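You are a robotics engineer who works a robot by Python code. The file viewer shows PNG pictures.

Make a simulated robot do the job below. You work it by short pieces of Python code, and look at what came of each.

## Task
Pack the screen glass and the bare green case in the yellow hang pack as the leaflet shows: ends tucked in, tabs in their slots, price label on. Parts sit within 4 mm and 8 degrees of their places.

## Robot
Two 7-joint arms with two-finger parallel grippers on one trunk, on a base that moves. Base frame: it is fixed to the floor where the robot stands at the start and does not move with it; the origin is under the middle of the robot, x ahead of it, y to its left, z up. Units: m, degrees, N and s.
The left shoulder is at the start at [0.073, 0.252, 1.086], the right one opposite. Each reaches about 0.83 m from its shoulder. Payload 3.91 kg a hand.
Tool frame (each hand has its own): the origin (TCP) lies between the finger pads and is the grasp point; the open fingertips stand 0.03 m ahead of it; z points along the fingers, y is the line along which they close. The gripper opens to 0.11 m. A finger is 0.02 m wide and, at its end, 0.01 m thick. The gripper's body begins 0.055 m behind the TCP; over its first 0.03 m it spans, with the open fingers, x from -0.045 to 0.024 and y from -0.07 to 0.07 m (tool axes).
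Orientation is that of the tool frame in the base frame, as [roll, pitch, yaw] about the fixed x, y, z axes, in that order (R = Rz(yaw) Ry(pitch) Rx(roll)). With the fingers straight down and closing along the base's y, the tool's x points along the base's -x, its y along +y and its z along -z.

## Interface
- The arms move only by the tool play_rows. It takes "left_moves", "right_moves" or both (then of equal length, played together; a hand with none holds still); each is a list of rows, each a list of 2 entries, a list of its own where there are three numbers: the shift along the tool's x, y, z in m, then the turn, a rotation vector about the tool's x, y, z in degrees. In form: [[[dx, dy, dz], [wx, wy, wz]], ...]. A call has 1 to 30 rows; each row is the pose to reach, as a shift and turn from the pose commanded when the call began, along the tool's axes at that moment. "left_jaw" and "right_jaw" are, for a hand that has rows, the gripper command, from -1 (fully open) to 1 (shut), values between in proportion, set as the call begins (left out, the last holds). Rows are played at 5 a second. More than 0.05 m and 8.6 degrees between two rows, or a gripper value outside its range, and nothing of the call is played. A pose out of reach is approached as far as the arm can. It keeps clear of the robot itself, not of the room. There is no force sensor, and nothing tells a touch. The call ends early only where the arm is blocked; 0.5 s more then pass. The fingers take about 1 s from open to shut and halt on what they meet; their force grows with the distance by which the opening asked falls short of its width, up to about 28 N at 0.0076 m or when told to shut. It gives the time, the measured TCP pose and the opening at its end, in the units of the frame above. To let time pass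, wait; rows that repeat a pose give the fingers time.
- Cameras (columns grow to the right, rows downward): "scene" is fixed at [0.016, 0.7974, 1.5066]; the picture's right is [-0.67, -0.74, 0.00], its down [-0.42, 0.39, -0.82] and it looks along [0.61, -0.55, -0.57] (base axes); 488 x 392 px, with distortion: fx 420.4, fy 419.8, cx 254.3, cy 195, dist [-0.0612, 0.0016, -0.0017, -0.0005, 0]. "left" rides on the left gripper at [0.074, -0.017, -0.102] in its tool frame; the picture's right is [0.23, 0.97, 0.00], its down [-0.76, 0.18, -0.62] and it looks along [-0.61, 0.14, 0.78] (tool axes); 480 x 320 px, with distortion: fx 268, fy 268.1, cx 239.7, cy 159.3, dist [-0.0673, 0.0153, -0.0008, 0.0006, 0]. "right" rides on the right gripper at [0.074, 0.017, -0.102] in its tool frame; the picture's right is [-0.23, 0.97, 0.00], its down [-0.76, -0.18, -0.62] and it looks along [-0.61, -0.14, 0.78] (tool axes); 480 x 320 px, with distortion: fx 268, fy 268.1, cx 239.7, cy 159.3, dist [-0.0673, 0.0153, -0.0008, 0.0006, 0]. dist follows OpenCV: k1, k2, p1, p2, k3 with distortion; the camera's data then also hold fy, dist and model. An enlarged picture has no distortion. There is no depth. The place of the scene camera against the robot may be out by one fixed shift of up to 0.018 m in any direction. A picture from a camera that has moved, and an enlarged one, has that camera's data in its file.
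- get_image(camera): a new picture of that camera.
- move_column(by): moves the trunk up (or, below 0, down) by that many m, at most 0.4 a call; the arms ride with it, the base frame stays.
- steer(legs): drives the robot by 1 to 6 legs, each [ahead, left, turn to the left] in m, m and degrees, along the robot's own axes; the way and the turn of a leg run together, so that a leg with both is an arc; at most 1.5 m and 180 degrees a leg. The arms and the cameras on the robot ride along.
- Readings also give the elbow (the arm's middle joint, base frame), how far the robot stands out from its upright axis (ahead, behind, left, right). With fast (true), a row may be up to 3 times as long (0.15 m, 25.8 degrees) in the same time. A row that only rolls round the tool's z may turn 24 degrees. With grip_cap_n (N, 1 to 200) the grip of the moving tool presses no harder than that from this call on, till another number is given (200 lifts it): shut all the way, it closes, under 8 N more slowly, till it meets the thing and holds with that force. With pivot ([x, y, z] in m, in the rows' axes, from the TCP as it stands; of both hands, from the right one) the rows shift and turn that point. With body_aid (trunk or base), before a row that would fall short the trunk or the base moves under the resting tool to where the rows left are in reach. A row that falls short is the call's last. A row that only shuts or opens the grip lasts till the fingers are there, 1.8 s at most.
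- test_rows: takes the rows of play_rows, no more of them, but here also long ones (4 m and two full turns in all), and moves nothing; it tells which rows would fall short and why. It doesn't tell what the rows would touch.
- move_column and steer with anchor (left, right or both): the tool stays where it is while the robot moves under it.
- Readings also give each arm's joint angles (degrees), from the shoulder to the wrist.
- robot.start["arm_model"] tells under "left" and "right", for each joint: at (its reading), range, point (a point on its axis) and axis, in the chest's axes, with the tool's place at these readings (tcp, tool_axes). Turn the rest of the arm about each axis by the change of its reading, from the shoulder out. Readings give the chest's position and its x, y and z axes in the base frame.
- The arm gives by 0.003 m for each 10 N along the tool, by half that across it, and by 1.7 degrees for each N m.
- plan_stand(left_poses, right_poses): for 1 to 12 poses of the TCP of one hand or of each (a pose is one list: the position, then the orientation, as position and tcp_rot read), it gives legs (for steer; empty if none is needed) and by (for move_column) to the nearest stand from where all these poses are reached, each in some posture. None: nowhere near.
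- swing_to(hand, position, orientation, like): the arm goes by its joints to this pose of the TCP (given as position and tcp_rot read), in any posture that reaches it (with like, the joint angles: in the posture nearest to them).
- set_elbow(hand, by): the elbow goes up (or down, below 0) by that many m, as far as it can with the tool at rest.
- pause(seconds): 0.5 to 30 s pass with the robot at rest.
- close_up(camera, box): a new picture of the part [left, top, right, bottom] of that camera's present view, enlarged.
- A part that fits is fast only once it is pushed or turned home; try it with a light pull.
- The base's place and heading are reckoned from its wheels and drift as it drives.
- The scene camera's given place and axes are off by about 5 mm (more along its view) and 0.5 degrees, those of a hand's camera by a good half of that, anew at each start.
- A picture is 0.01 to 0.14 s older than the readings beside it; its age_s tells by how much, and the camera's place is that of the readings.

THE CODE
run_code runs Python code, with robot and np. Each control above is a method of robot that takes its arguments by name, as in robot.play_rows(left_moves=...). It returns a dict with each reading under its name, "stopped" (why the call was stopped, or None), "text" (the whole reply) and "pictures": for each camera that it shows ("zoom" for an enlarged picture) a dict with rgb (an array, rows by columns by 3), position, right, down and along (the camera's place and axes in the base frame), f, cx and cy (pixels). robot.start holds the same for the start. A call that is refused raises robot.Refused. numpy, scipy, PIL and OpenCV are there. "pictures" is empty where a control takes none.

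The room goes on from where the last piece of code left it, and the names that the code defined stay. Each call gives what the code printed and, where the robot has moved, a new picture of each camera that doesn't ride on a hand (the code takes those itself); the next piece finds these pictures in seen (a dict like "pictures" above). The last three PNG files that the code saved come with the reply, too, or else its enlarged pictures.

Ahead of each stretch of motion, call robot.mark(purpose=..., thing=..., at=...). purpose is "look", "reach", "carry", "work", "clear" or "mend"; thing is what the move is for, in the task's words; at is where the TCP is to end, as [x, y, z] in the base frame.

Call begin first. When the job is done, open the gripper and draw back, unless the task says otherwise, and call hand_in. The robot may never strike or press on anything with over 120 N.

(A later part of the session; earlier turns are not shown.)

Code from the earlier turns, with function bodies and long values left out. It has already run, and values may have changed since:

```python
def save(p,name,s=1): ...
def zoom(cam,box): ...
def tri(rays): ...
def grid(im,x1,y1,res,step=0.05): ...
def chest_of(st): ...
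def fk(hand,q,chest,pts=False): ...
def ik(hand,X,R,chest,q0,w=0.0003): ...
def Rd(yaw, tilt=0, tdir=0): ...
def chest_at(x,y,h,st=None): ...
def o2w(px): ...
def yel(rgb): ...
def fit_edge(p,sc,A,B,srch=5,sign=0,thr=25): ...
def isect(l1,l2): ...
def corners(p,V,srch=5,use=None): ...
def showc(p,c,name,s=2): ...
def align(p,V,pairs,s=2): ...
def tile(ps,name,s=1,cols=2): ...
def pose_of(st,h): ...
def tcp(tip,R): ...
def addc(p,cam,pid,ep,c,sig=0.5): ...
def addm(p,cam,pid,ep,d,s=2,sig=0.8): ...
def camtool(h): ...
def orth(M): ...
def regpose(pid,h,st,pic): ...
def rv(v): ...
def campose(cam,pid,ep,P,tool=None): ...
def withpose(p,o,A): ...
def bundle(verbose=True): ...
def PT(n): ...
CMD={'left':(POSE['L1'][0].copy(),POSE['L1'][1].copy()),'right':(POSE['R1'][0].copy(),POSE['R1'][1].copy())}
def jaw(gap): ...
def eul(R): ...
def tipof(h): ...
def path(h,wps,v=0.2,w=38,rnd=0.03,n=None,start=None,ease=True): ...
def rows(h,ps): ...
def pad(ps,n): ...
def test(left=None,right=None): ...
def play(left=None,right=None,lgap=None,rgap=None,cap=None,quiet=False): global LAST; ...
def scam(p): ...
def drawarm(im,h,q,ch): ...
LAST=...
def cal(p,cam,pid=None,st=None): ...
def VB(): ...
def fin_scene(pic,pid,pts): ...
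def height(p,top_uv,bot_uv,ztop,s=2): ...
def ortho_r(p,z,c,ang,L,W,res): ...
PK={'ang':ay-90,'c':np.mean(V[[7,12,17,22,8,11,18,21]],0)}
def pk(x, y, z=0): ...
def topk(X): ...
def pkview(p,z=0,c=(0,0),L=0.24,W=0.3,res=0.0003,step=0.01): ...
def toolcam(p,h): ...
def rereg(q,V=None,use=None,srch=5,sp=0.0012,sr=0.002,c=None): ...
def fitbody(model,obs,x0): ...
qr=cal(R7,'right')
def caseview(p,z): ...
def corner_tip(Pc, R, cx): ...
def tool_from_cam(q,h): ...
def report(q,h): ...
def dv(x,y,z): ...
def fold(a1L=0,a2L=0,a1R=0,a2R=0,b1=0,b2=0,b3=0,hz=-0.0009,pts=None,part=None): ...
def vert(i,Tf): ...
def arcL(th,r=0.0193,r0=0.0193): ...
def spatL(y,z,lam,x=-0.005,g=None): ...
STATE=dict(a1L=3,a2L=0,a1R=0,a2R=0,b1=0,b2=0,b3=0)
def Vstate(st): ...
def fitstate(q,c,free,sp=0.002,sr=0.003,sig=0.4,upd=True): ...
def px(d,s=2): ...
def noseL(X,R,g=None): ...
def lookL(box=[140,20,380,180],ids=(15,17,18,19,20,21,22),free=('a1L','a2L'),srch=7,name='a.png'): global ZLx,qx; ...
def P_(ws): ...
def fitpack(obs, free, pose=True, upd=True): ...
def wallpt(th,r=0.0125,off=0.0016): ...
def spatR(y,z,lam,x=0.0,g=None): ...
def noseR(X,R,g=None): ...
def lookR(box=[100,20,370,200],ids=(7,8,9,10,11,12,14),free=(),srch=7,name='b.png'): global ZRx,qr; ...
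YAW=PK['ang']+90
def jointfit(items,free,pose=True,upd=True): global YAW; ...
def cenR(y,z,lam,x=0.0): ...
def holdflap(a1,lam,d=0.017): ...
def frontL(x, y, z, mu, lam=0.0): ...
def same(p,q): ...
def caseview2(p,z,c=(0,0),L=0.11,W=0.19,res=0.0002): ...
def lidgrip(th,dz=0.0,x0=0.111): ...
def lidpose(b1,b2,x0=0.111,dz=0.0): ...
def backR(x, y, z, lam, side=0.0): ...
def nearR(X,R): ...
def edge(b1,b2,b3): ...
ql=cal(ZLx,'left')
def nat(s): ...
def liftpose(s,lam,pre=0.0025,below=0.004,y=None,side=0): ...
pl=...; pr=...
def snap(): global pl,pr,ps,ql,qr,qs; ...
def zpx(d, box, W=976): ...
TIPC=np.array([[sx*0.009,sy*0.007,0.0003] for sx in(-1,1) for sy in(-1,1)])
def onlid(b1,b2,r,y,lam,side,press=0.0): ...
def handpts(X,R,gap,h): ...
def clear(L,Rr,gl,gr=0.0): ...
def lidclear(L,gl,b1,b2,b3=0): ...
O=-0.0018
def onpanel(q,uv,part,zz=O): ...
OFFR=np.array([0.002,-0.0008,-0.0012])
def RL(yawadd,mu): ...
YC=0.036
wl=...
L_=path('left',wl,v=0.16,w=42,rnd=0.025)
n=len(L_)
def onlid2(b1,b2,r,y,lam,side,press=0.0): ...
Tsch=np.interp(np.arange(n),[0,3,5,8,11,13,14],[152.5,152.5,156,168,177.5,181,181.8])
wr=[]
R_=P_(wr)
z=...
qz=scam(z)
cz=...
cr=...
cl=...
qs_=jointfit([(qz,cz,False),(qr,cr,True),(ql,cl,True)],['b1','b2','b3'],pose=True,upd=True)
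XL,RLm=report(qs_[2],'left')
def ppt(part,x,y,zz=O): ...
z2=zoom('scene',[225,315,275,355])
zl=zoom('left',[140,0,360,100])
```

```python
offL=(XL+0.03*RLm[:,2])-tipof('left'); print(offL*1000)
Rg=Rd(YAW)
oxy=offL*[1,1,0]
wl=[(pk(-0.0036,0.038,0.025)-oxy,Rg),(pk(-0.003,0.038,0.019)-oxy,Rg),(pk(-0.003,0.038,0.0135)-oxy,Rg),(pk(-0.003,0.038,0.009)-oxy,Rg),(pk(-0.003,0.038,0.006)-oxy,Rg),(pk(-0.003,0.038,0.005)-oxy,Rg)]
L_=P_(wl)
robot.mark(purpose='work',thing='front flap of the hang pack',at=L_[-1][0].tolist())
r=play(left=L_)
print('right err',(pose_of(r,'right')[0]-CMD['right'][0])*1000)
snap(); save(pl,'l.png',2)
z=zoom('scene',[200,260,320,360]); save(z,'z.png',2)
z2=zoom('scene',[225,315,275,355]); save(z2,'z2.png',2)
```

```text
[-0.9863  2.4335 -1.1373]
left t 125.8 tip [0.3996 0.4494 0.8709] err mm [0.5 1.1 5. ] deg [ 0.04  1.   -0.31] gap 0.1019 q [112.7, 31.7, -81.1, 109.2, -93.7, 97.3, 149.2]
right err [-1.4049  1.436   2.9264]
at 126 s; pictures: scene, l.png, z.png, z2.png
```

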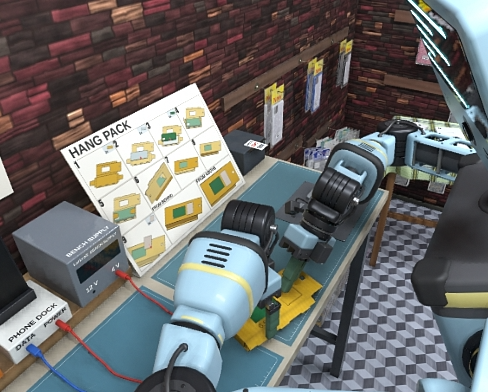

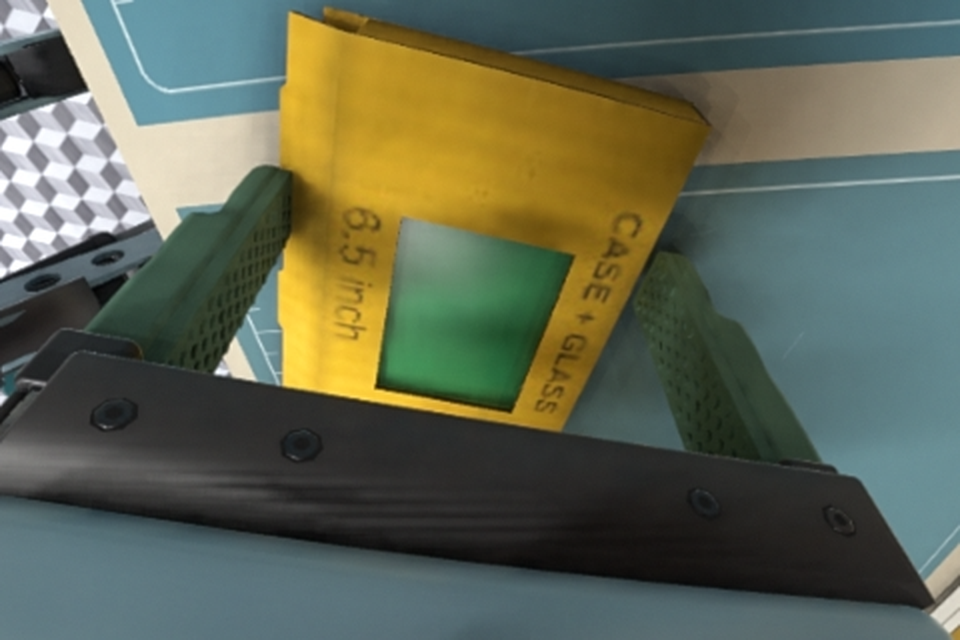

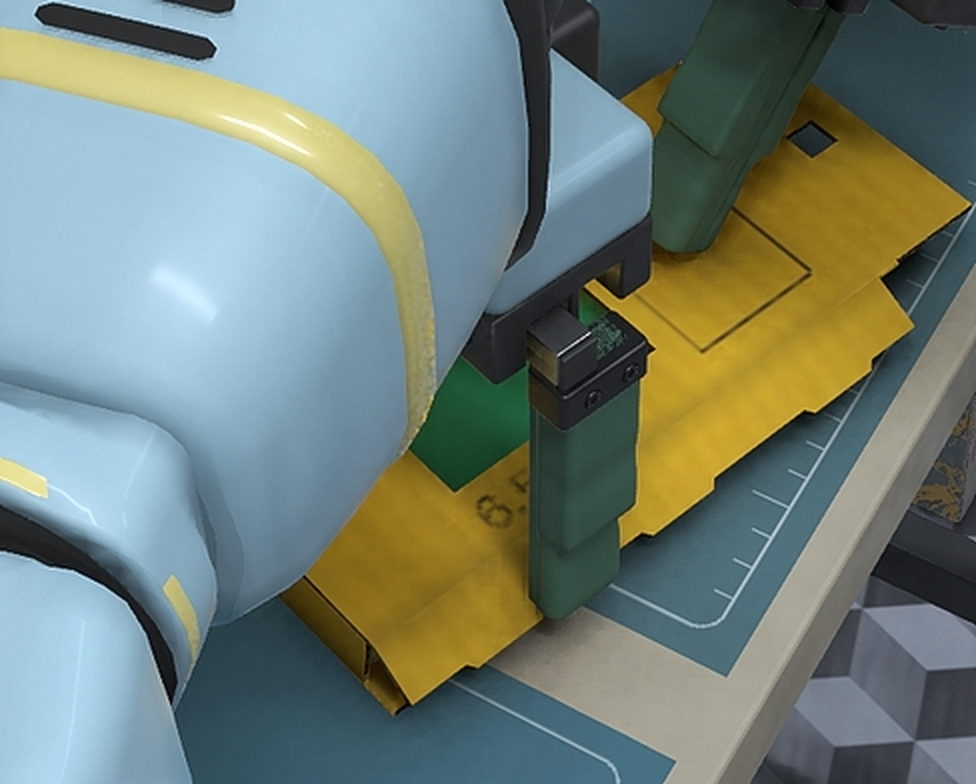

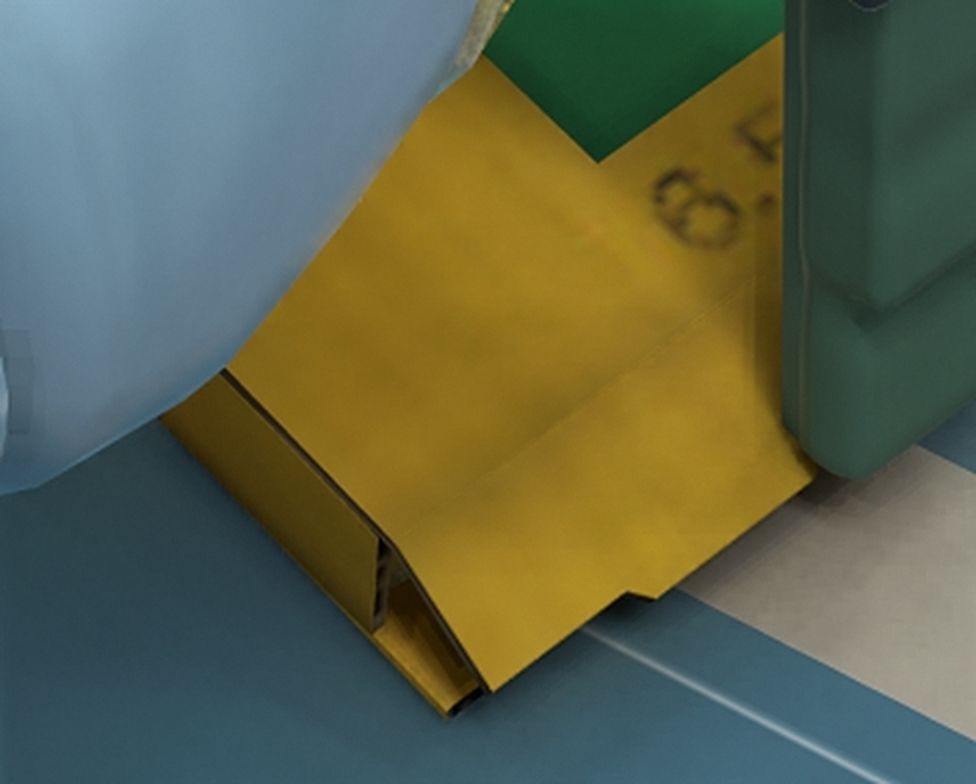

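```python
def flapfit(cz,cl=None,free=['b2','b3'],pose=False,extra=[]):
    it=[(scam(z),px(cz),False)]+extra
    if cl: it.append((ql,px(cl),True))
    q=jointfit(it,free,pose=pose,upd=True)
    if cl:
        X,R=report(q[-1],'left'); g=LAST['left_finger_gap']; tp=X+0.03*R[:,2]
        print('front tip edge',(topk(tp-R[:,1]*g/2)*1000).round(1),'rear',(topk(tp+R[:,1]*g/2)*1000).round(1))
    print('C2',(ppt('lid',.0595,0,-.0009)*1000).round(1),'C3',(ppt('lid',.1458,0,-.0009)*1000).round(1),'edge outer',(ppt('flap',.1612,0)*1000).round(1),'tab tip inner',(ppt('flap',.1636,0,0)*1000).round(1))
    return q
STATE['b3']=25
base_z={('lid',.1458,-.119,O):(970,204),('lid',.1268,.0422,O):(454,492),('lid',.1347,-.0317,O):(703,351),('lid',.1347,-.0704,O):(811,271),('base',-.0519,.0838,0):(396,712)}
q=flapfit({**base_z,('flap',.1612,.0832,O):(410,704),('flap',.1612,-.0832,O):(915,325)},
  {('lid',.1268,.0422,O):(401,217),('lid',.1268,-.024,O):(375,388),('lid',.0788,.0422,O):(574,254),('lid',.0788,-.024,O):(514,412),('flap',.1612,.0832,O):(289,12),('lid',.06,.0832,O):(710,126),('base',-.0519,.0838,0):(324,8)})
zl=zoom('left',[100,50,220,130]); save(zl,'zl.png',2)
```

```text
pack shift mm [-0. -0.] deg 0.0 {'b2': 89.2, 'b3': 29.3} maxres px 1.2
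left tip in pack mm [-3.  36.1 10.6] minus cmd [-1.   0.6  5.6] rot [ 0.    0.95 -0.41]
front tip edge [-53.9  36.5  11.4] rear [48.  35.8  9.7]
C2 [42.7  0.  15.6] C3 [-43.6   0.   15.3] edge outer [-57.4   0.    8.6] tab tip inner [-58.6   0.    5.8]
at 126 s; pictures: zl.png
```

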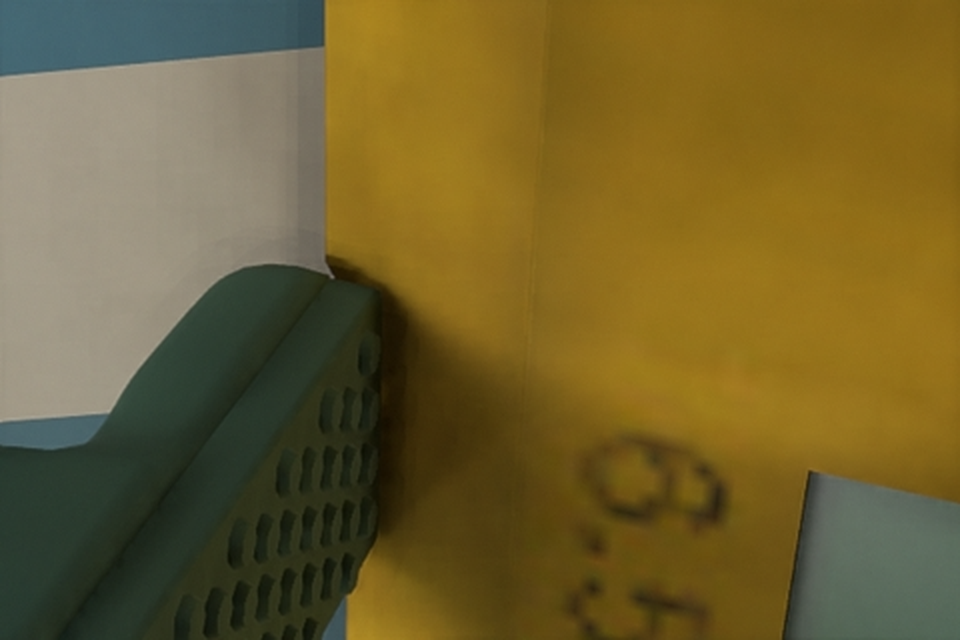

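```python
Xc,Rc=CMD['left']
L_=[(Xc+dv(-0.0004,0,0.0002),Rc),(Xc+dv(-0.0008,0,0.0005),Rc)]
robot.mark(purpose='work',thing='front flap of the hang pack',at=L_[-1][0].tolist())
r=play(left=L_,lgap=0.091,cap=200)
print('right err',(pose_of(r,'right')[0]-CMD['right'][0])*1000)
snap(); save(pl,'l.png',2)
z=zoom('scene',[200,260,320,360]); save(z,'z.png',2)
z2=zoom('scene',[225,315,275,355]); save(z2,'z2.png',2)
```

```text
left t 126.8 tip [0.399  0.4483 0.8694] err mm [ 0.3 -0.2  3. ] deg [ 0.21  0.19 -0.4 ] gap 0.094 q [112.6, 31.9, -81.2, 109.9, -94.5, 96.9, 149.5]
right err [-1.1049  1.236   2.9264]
at 127 s; pictures: scene, l.png, z.png, z2.png
```

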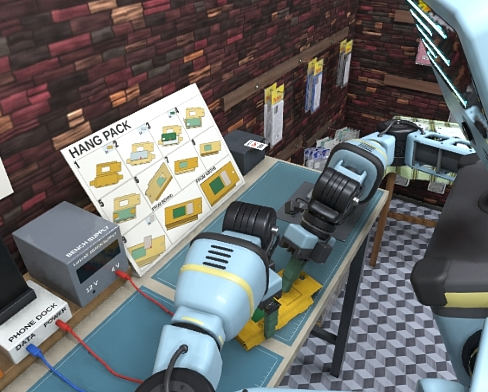

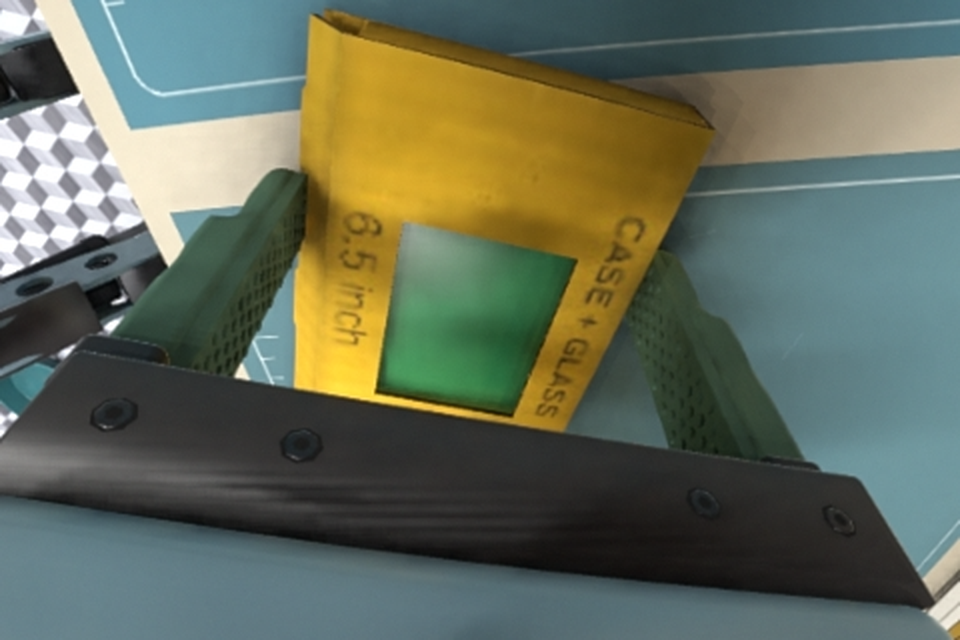

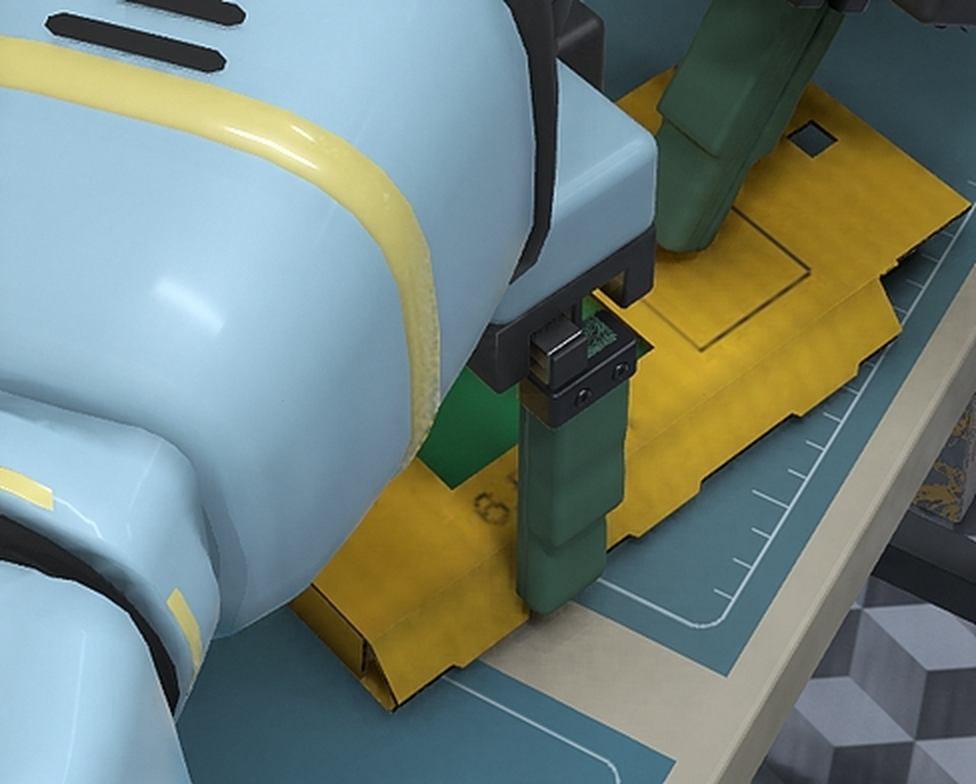

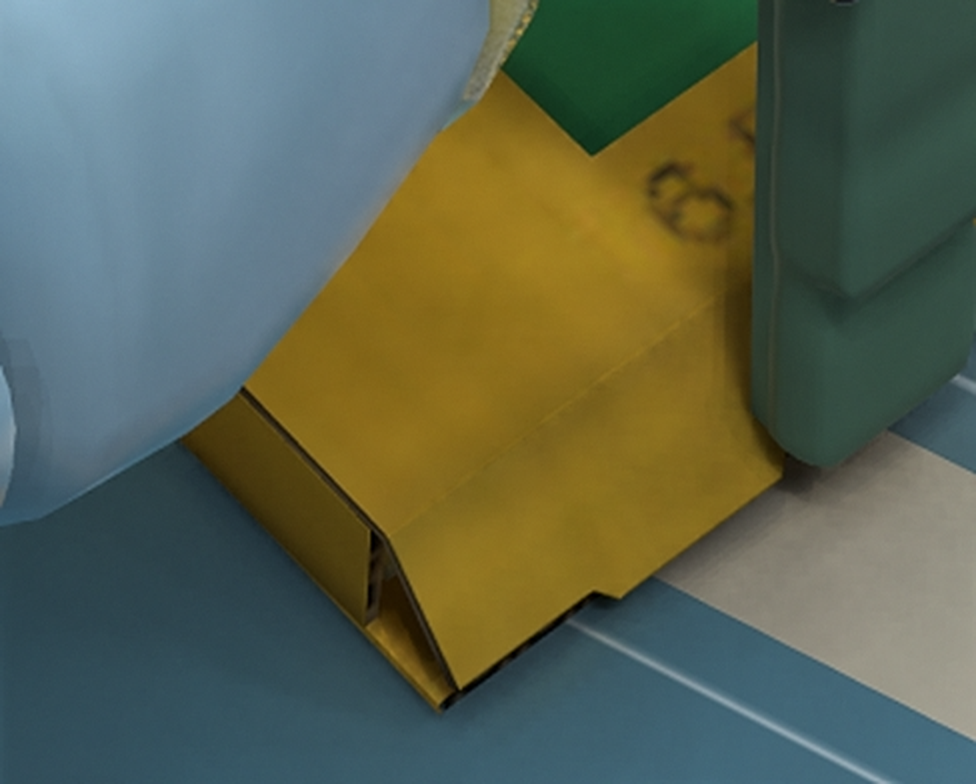

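```python
STATE['b3']=52
base_z={('lid',.1458,-.119,O):(970,206),('lid',.1268,.0422,O):(452,489),('lid',.1347,-.0317,O):(701,350),('lid',.1347,-.0704,O):(810,271),('base',-.0519,.0838,0):(392,709),('lid',.1268,-.024,O):(654,348)}
q=flapfit({**base_z,('flap',.1612,.0832,O):(397,704),('flap',.1612,-.0832,O):(902,329)},
  {('lid',.1268,.0422,O):(403,222),('lid',.1268,-.024,O):(375,393),('lid',.0788,.0422,O):(577,258),('lid',.0788,-.024,O):(515,416),('flap',.1612,.0832,O):(311,15),('lid',.06,.0832,O):(714,129),('base',-.0519,.0838,0):(328,10)},pose=True)
```

```text
pack shift mm [ 0.6 -0.3] deg -0.24 {'b2': 89.3, 'b3': 51.4} maxres px 2.0
left tip in pack mm [-3.6 36.3  8.7] minus cmd [-0.1  0.4  3.2] rot [ 0.25  0.19 -0.45]
front tip edge [-50.6  36.4   8.9] rear [43.4 36.1  8.6]
C2 [42.7  0.  15.6] C3 [-43.6   0.   15.1] edge outer [-53.8   0.    3.6] tab tip inner [-53.9   0.    0.6]
at 127 s; pictures: none, as the robot has not moved
```

```python
Xc,Rc=CMD['left']; Xr,Rr=CMD['right']
L_=[(Xc+dv(0.0016,0,0.003),Rc),(Xc+dv(0.003,0,0.0038),Rc),(Xc+dv(0.0032,0,0.0038),Rc)]
R_=[(Xr+dv(0,0,0.003),Rr),(Xr+dv(0,0,0.0038),Rr),(Xr+dv(0,0,0.0038),Rr)]
robot.mark(purpose='work',thing='front flap of the hang pack',at=L_[-1][0].tolist())
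r=play(left=L_,right=R_,lgap=0.080,cap=22)
snap(); save(pl,'l.png',2)
z=zoom('scene',[200,260,320,360]); save(z,'z.png',2)
z2=zoom('scene',[225,315,275,355]); save(z2,'z2.png',2)
```

```text
left t 127.7 tip [0.3995 0.4487 0.8714] err mm [-2.1  0.4  1.2] deg [ 0.13  0.7  -0.3 ] gap 0.0908 q [112.7, 31.7, -81.1, 109.2, -94.0, 97.2, 149.2]
right t 127.7 tip [0.3974 0.3654 0.8828] err mm [-1.8  1.8 -0.2] deg [-0.02 -0.37  0.21] gap 0.0 q [109.7, 29.5, -83.3, 120.6, -109.3, 64.0, 109.3]
at 128 s; pictures: scene, l.png, z.png, z2.png
```

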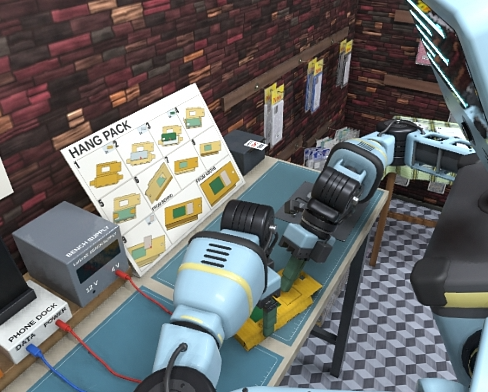

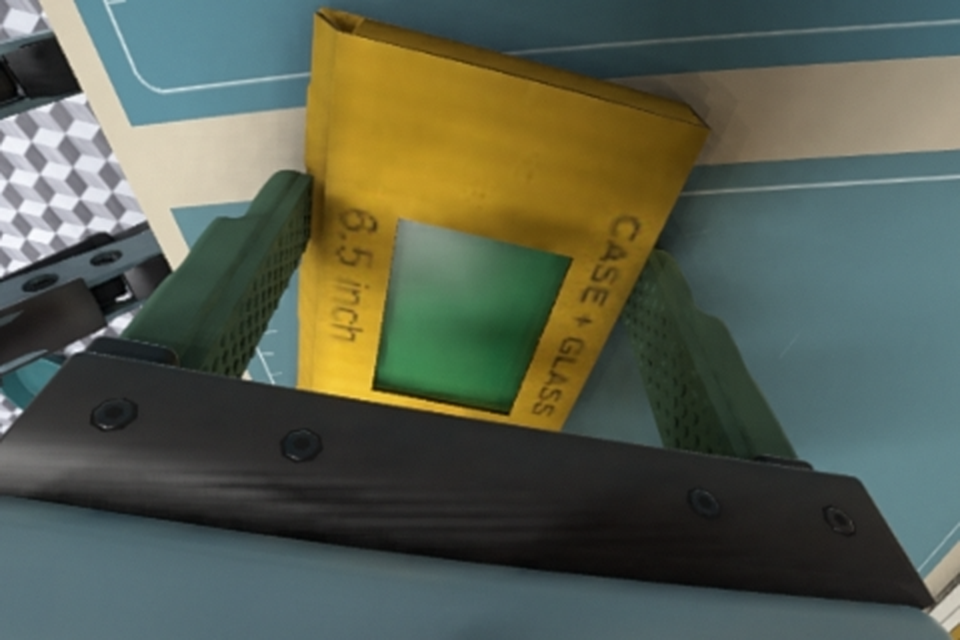

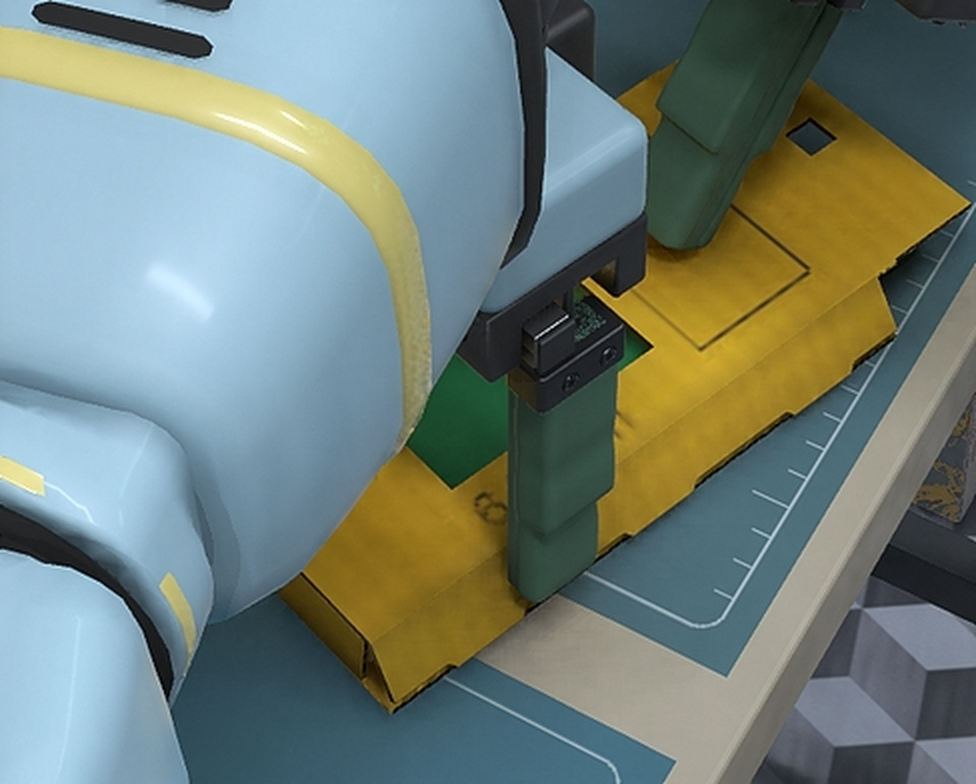

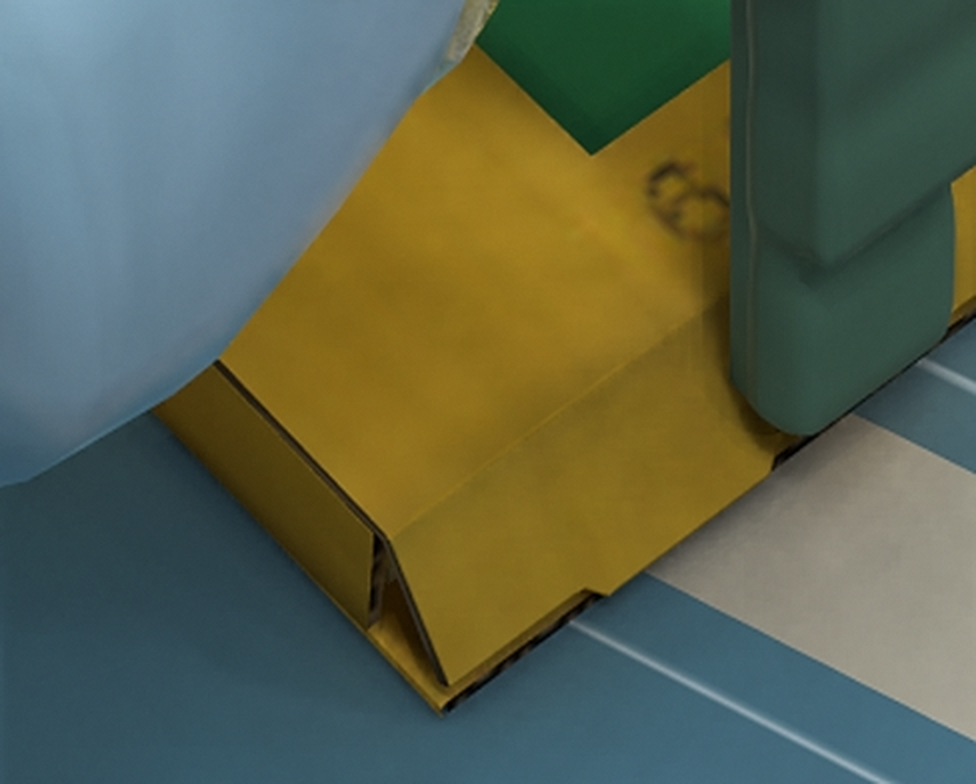

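```python
STATE['b3']=60
base_z={('lid',.1458,-.119,O):(970,205),('lid',.1268,.0422,O):(452,489),('lid',.1347,-.0317,O):(701,349),('lid',.1347,-.0704,O):(809,270),('base',-.0519,.0838,0):(392,710),('lid',.1268,-.024,O):(653,347)}
q=flapfit({**base_z,('flap',.1612,.0832,O):(393,700),('flap',.1612,-.0832,O):(897,330)},
  {('lid',.1268,.0422,O):(398,218),('lid',.1268,-.024,O):(372,388),('lid',.0788,.0422,O):(573,256),('lid',.0788,-.024,O):(510,414),('flap',.1612,.0832,O):(316,13),('lid',.06,.0832,O):(710,128),('base',-.0519,.0838,0):(324,8)},pose=True)
z3=zoom('scene',[245,315,295,355]); save(z3,'z3.png',2)
z4=zoom('scene',[275,285,325,325]); save(z4,'z4.png',2)
zl=zoom('left',[130,0,210,54]); save(zl,'zl.png',2)
```

```text
pack shift mm [-0.   0.1] deg -0.02 {'b2': 89.1, 'b3': 58.5} maxres px 1.3
left tip in pack mm [-2.5 36.4 10. ] minus cmd [-2.2  0.7  0.7] rot [ 0.16  0.7  -0.27]
front tip edge [-47.9  36.4  10.6] rear [42.9 36.3  9.5]
C2 [42.7  0.  15.6] C3 [-43.6   0.   15.5] edge outer [-52.4   0.    2.8] tab tip inner [-52.1   0.   -0.2]
at 128 s; pictures: z3.png, z4.png, zl.png
```

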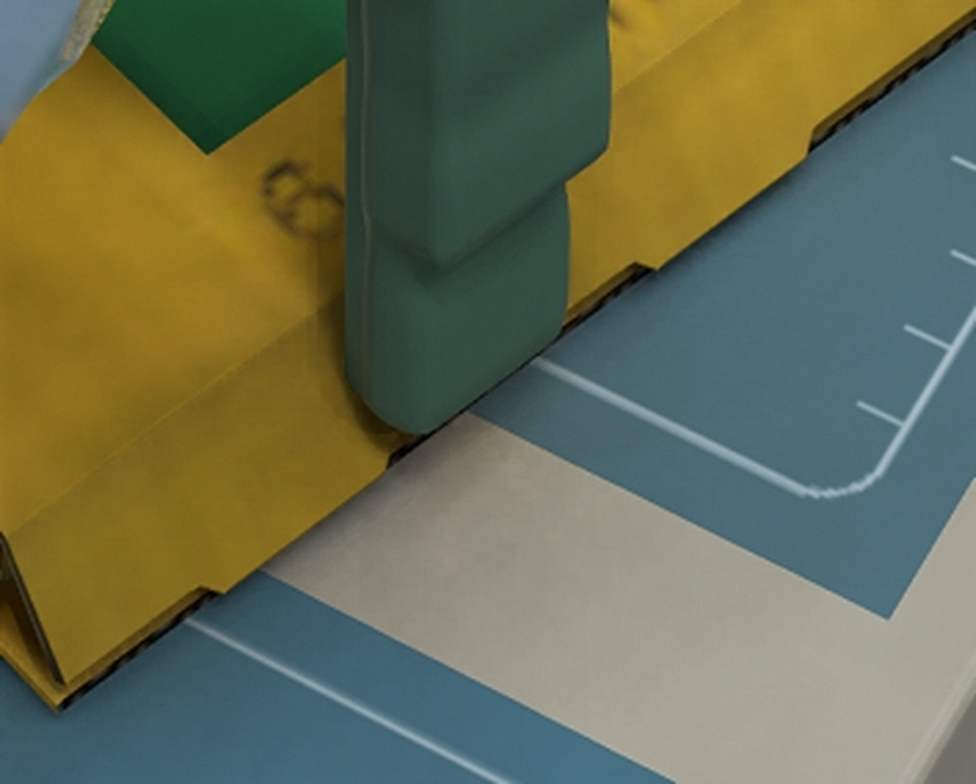

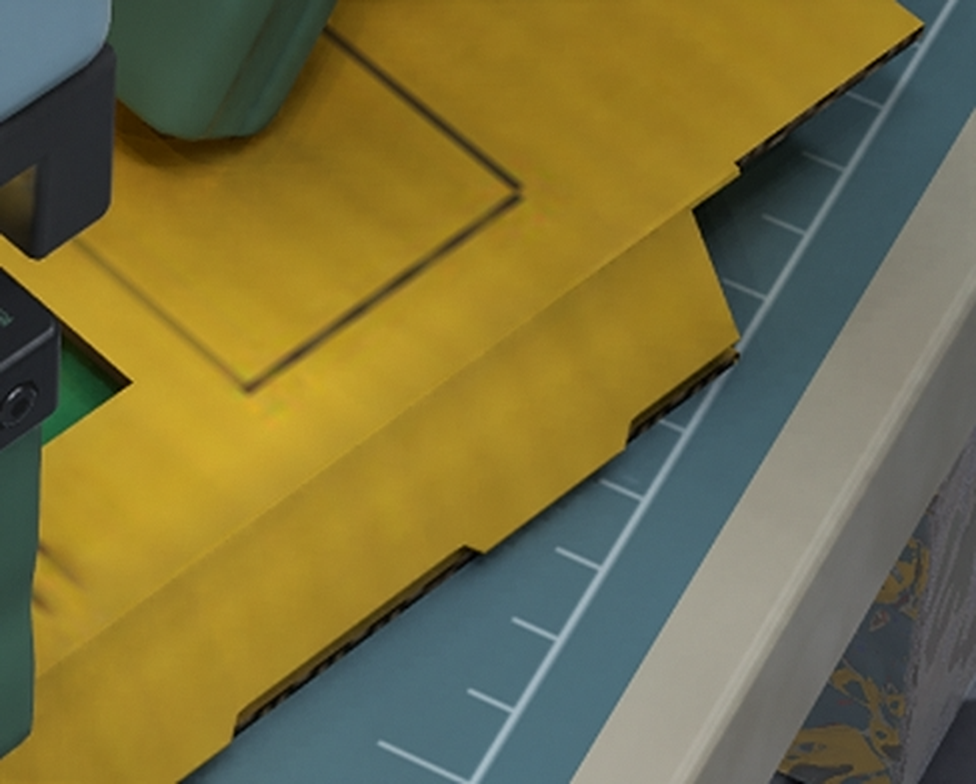

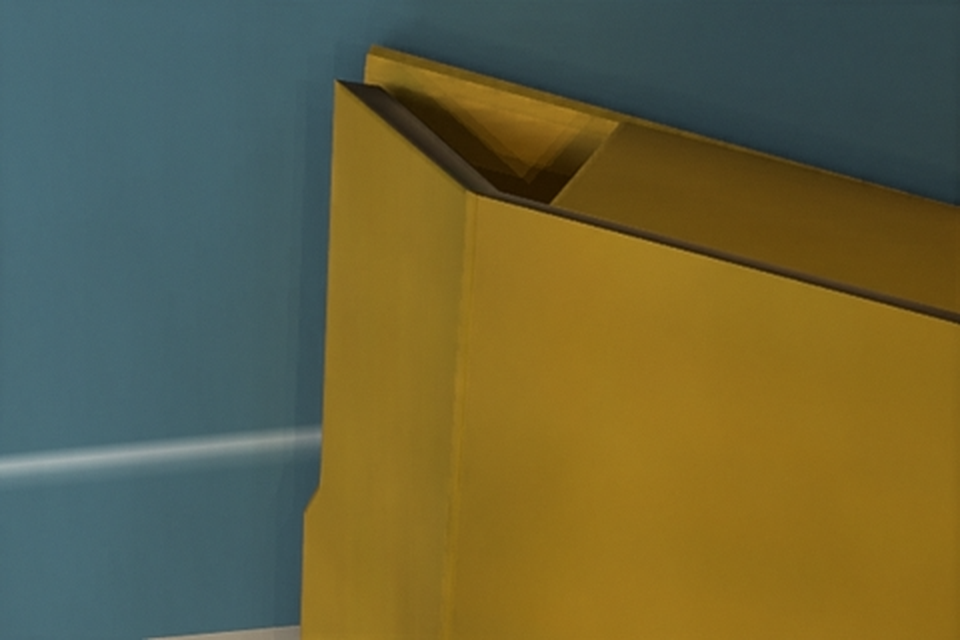

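```python
Xc,Rc=CMD['left']; Xr,Rr=CMD['right']
L_=[(Xc+dv(0,0,0.0008),Rc),(Xc+dv(0,0,0.002),Rc),(Xc+dv(0,0,0.003),Rc)]
R_=[(Xr+dv(0,0,0.002),Rr),(Xr+dv(0,0,0.0035),Rr),(Xr+dv(0,0,0.004),Rr)]
robot.mark(purpose='work',thing='front flap of the hang pack',at=L_[-1][0].tolist())
r=play(left=L_,right=R_)
snap(); save(pl,'l.png',2)
z=zoom('scene',[200,260,320,360]); save(z,'z.png',2)
z2=zoom('scene',[225,315,275,355]); save(z2,'z2.png',2)
```

```text
left t 129.1 tip [0.4011 0.4486 0.8767] err mm [-0.6  0.4  3.5] deg [ 0.02  0.5  -0.31] gap 0.0856 q [113.2, 31.6, -80.6, 109.0, -93.5, 97.6, 149.1]
right t 129.1 tip [0.3965 0.3649 0.8876] err mm [-2.7  1.3  0.6] deg [-0.22 -0.36  0.2 ] gap 0.0 q [110.1, 29.4, -83.0, 120.6, -108.6, 64.4, 109.3]
at 129 s; pictures: scene, l.png, z.png, z2.png
```

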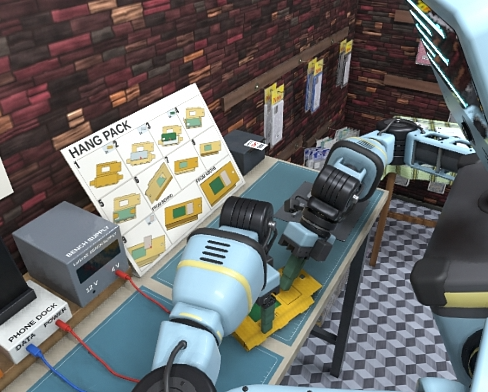

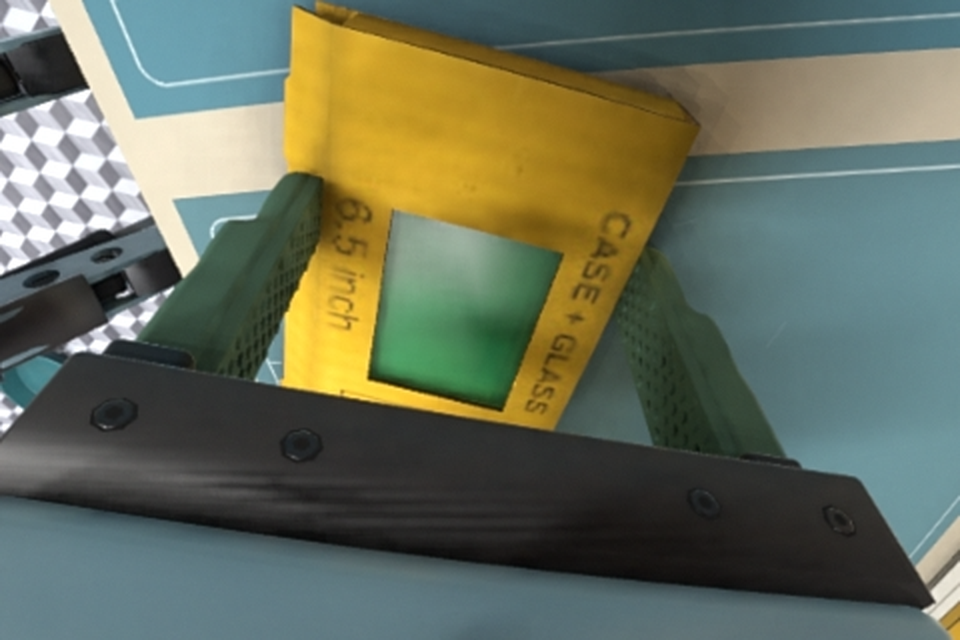

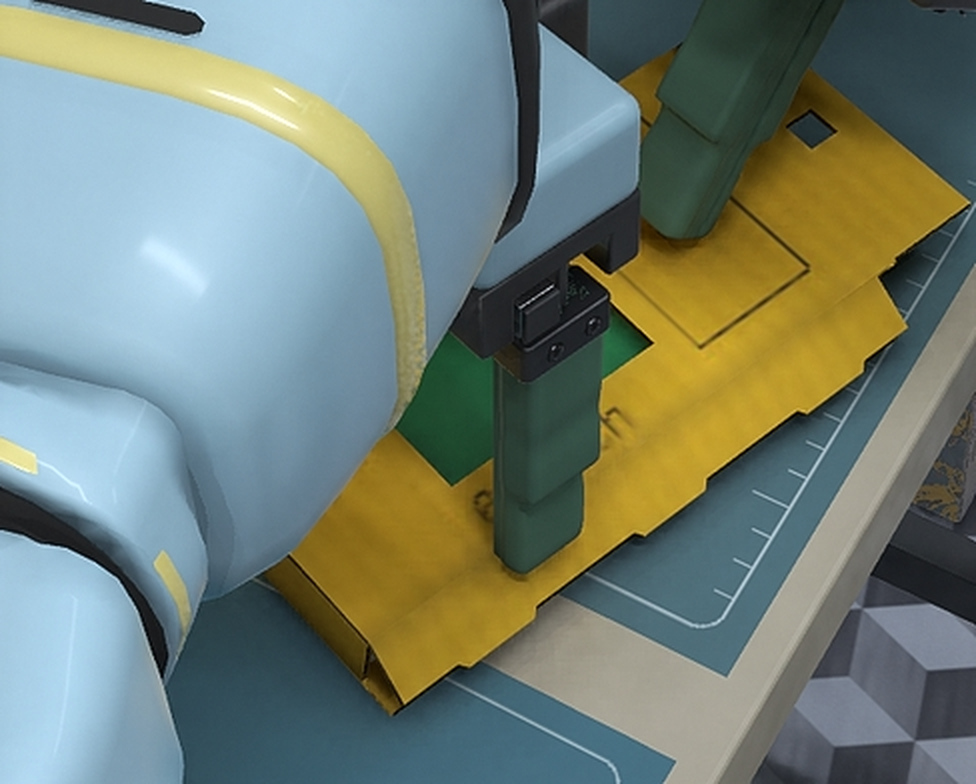

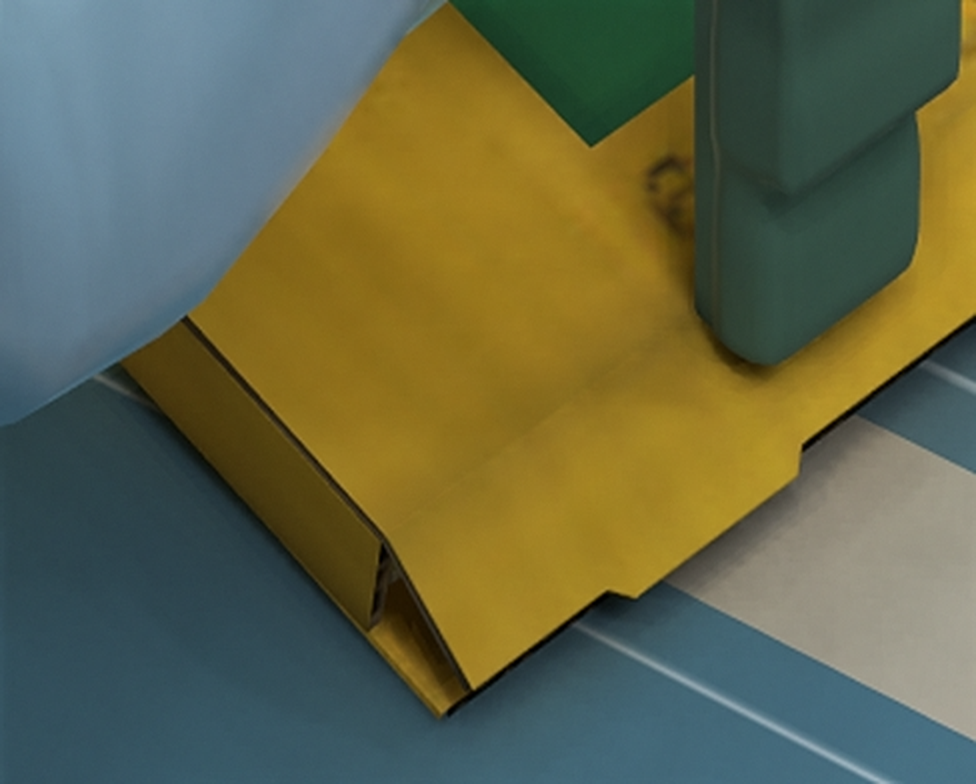

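```python
Xc,Rc=CMD['left']; Xr,Rr=CMD['right']
print(topk(tipof('left'))*1000, topk(tipof('right'))*1000)
L_=[(Xc+dv(-0.002,-0.001,0.002),Rc),(Xc+dv(-0.005,-0.003,0.003),Rc),(Xc+dv(-0.0065,-0.005,0.003),Rc)]
R_=[(Xr+dv(0.0005,0,-0.002),Rr),(Xr+dv(0.001,0,-0.003),Rr),(Xr+dv(0.001,0,-0.0032),Rr)]
robot.mark(purpose='mend',thing='front flap of the hang pack',at=L_[-1][0].tolist())
r=play(left=L_,right=R_,lgap=0.109,cap=200)
snap(); save(pl,'l.png',2)
z=zoom('scene',[200,260,320,360]); save(z,'z.png',2)
z2=zoom('scene',[225,315,275,355]); save(z2,'z2.png',2)
```

```text
[-0.2979 35.7262 12.3   ] [  0.584  -48.9339  26.0856]
left t 129.9 tip [0.3936 0.446  0.8762] err mm [-1.6  2.5 -0. ] deg [ 0.01  0.2  -0.41] gap 0.1087 q [113.0, 31.8, -80.6, 111.0, -93.7, 97.6, 150.9]
right t 129.9 tip [0.398  0.3645 0.885 ] err mm [-2.2  1.   1.2] deg [-0.22 -0.36  0.2 ] gap 0.0 q [109.6, 29.6, -83.1, 120.4, -108.9, 64.1, 109.0]
at 130 s; pictures: scene, l.png, z.png, z2.png
```

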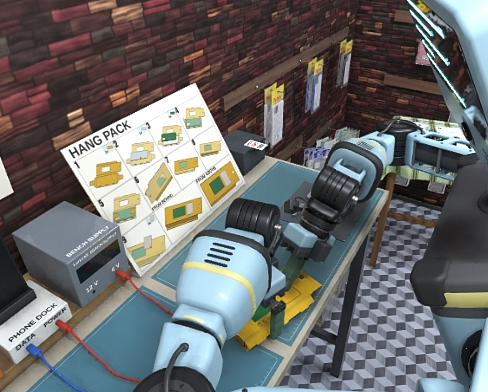

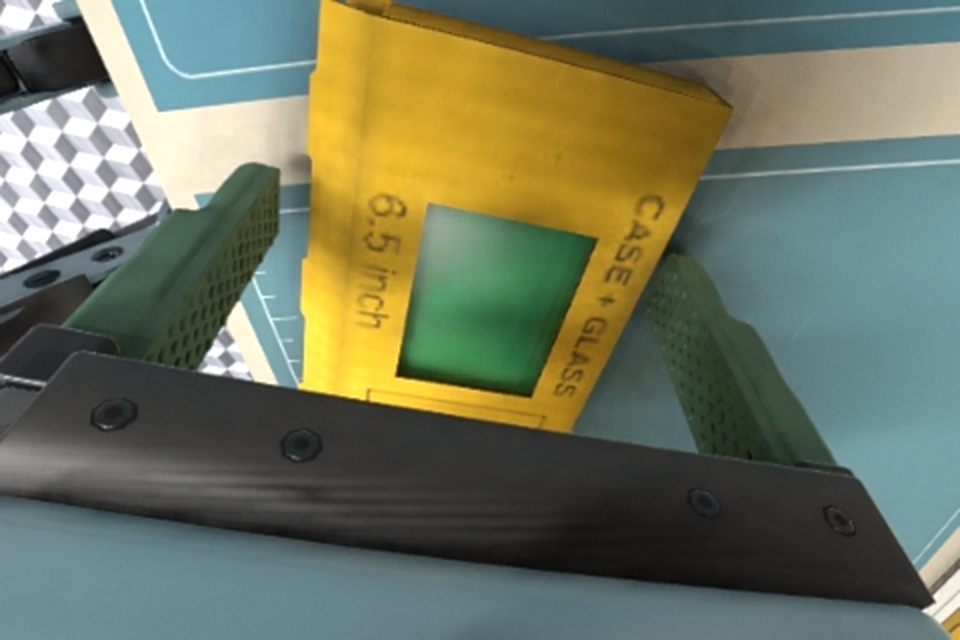

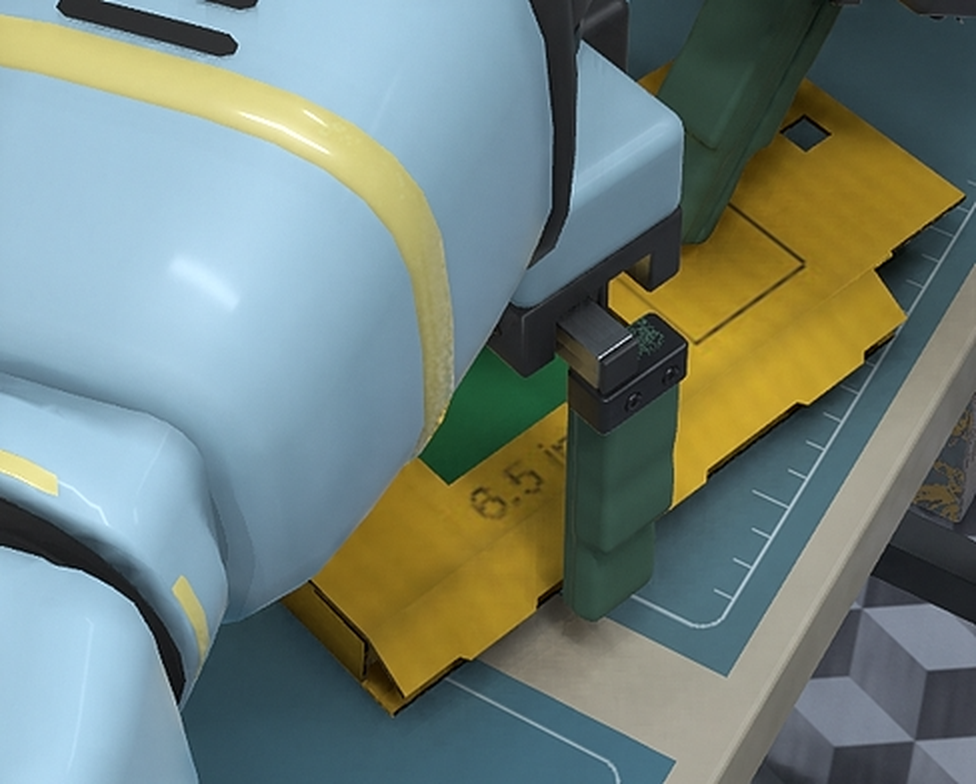

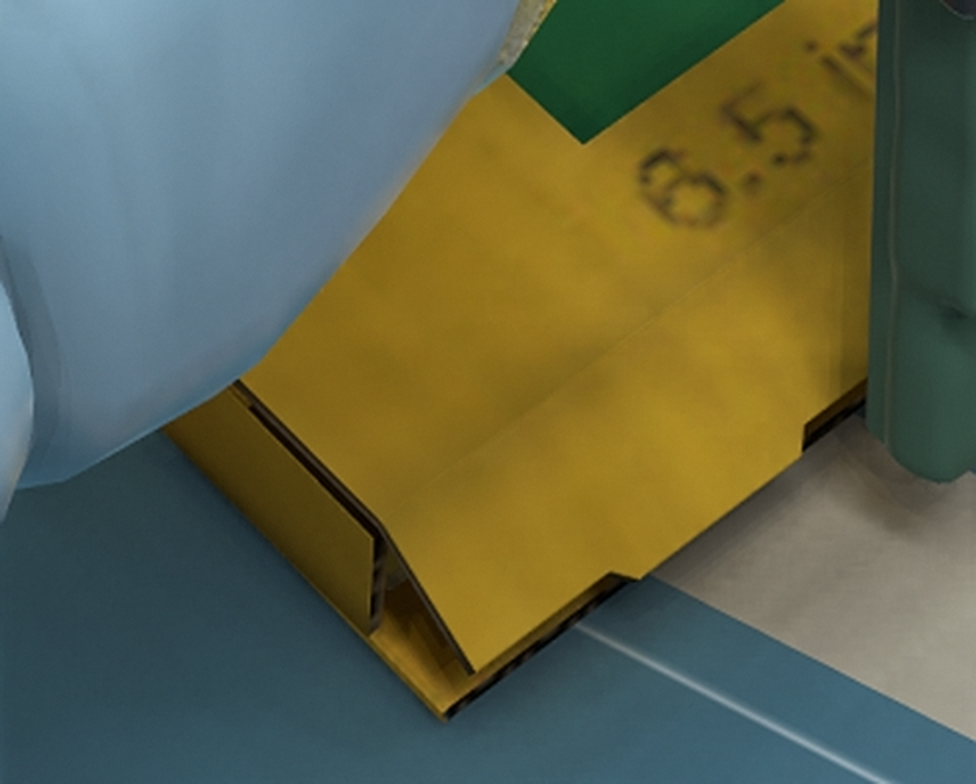

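```python
STATE.update(b3=33,b2=86)
base_z={('lid',.1458,-.119,O):(965,196),('lid',.1268,.0422,O):(449,484),('lid',.1347,-.0317,O):(696,343),('lid',.1347,-.0704,O):(804,264),('base',-.0519,.0838,0):(394,712),('lid',.0979,-.1089,O):(805,114),('lid',.1079,-.1089,O):(831,134)}
q=flapfit({**base_z,('flap',.1612,.0832,O):(404,695),('flap',.1612,-.0832,O):(907,316)},
  {('lid',.1268,.0422,O):(428,203),('lid',.1268,-.024,O):(396,376),('lid',.0788,.0422,O):(597,238),('lid',.0788,-.024,O):(532,397),('lid',.06,.0832,O):(733,108),('lid',.1347,-.0317,O):(369,390),('lid',.0711,-.0317,O):(545,417)},free=['b1','b2','b3'],pose=True)
print(PK)
```

```text
pack shift mm [-0.5  0.2] deg 0.37 {'b1': 84.5, 'b2': 94.7, 'b3': 34.2} maxres px 1.1
left tip in pack mm [-7.  32.  14.7] minus cmd [-0.8  1.5 -0.6] rot [ 0.1   0.23 -0.34]
front tip edge [-61.3  32.4  14.9] rear [47.3 31.6 14.5]
C2 [44.6  0.  15.5] C3 [-41.7   0.   16.7] edge outer [-55.1   0.    9. ] tab tip inner [-56.1   0.    6.1]
{'ang': np.float64(-2.1837924132695483), 'c': array([0.4002, 0.4127, 0.8609])}
at 130 s; pictures: none, as the robot has not moved
```

```python
Xc,Rc=CMD['left']
L_=[(Xc+dv(0.0008,-0.0005,-0.003),Rc),(Xc+dv(0.0014,-0.001,-0.0075),Rc),(Xc+dv(0.0016,-0.001,-0.0095),Rc)]
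robot.mark(purpose='mend',thing='front flap of the hang pack',at=L_[-1][0].tolist())
r=play(left=L_)
zt=topk(pose_of(r,'left')[0]+0.03*pose_of(r,'left')[1][:,2]); print(zt*1000)
if 0.004<zt[2]<0.0078:
    Xc,Rc=CMD['left']
    L_=[(Xc+dv(0.0015,0,0),Rc),(Xc+dv(0.004,0,0),Rc),(Xc+dv(0.006,0,0),Rc),(Xc+dv(0.0063,0,0),Rc)]
    robot.mark(purpose='work',thing='front flap of the hang pack',at=L_[-1][0].tolist())
    r=play(left=L_,lgap=0.080,cap=20)
    print('right err',(pose_of(r,'right')[0]-CMD['right'][0])*1000)
snap(); save(pl,'l.png',2)
z=zoom('scene',[200,260,320,360]); save(z,'z.png',2)
z2=zoom('scene',[225,315,275,355]); save(z2,'z2.png',2)
```

```text
left t 130.8 tip [0.3961 0.4432 0.8662] err mm [-0.6  0.7 -0.5] deg [ 0.01  0.2  -0.31] gap 0.1087 q [112.3, 31.4, -81.2, 110.4, -94.7, 96.9, 150.6]
[-5.2742 30.3094  5.2796]
left t 132.1 tip [0.4029 0.4432 0.8667] err mm [-0.3  0.9 -0. ] deg [ 0.19 -0.21 -0.01] gap 0.0867 q [112.2, 30.9, -81.3, 109.2, -95.4, 96.6, 150.1]
right err [-1.3039 -0.2195  2.9264]
at 132 s; pictures: scene, l.png, z.png, z2.png
```

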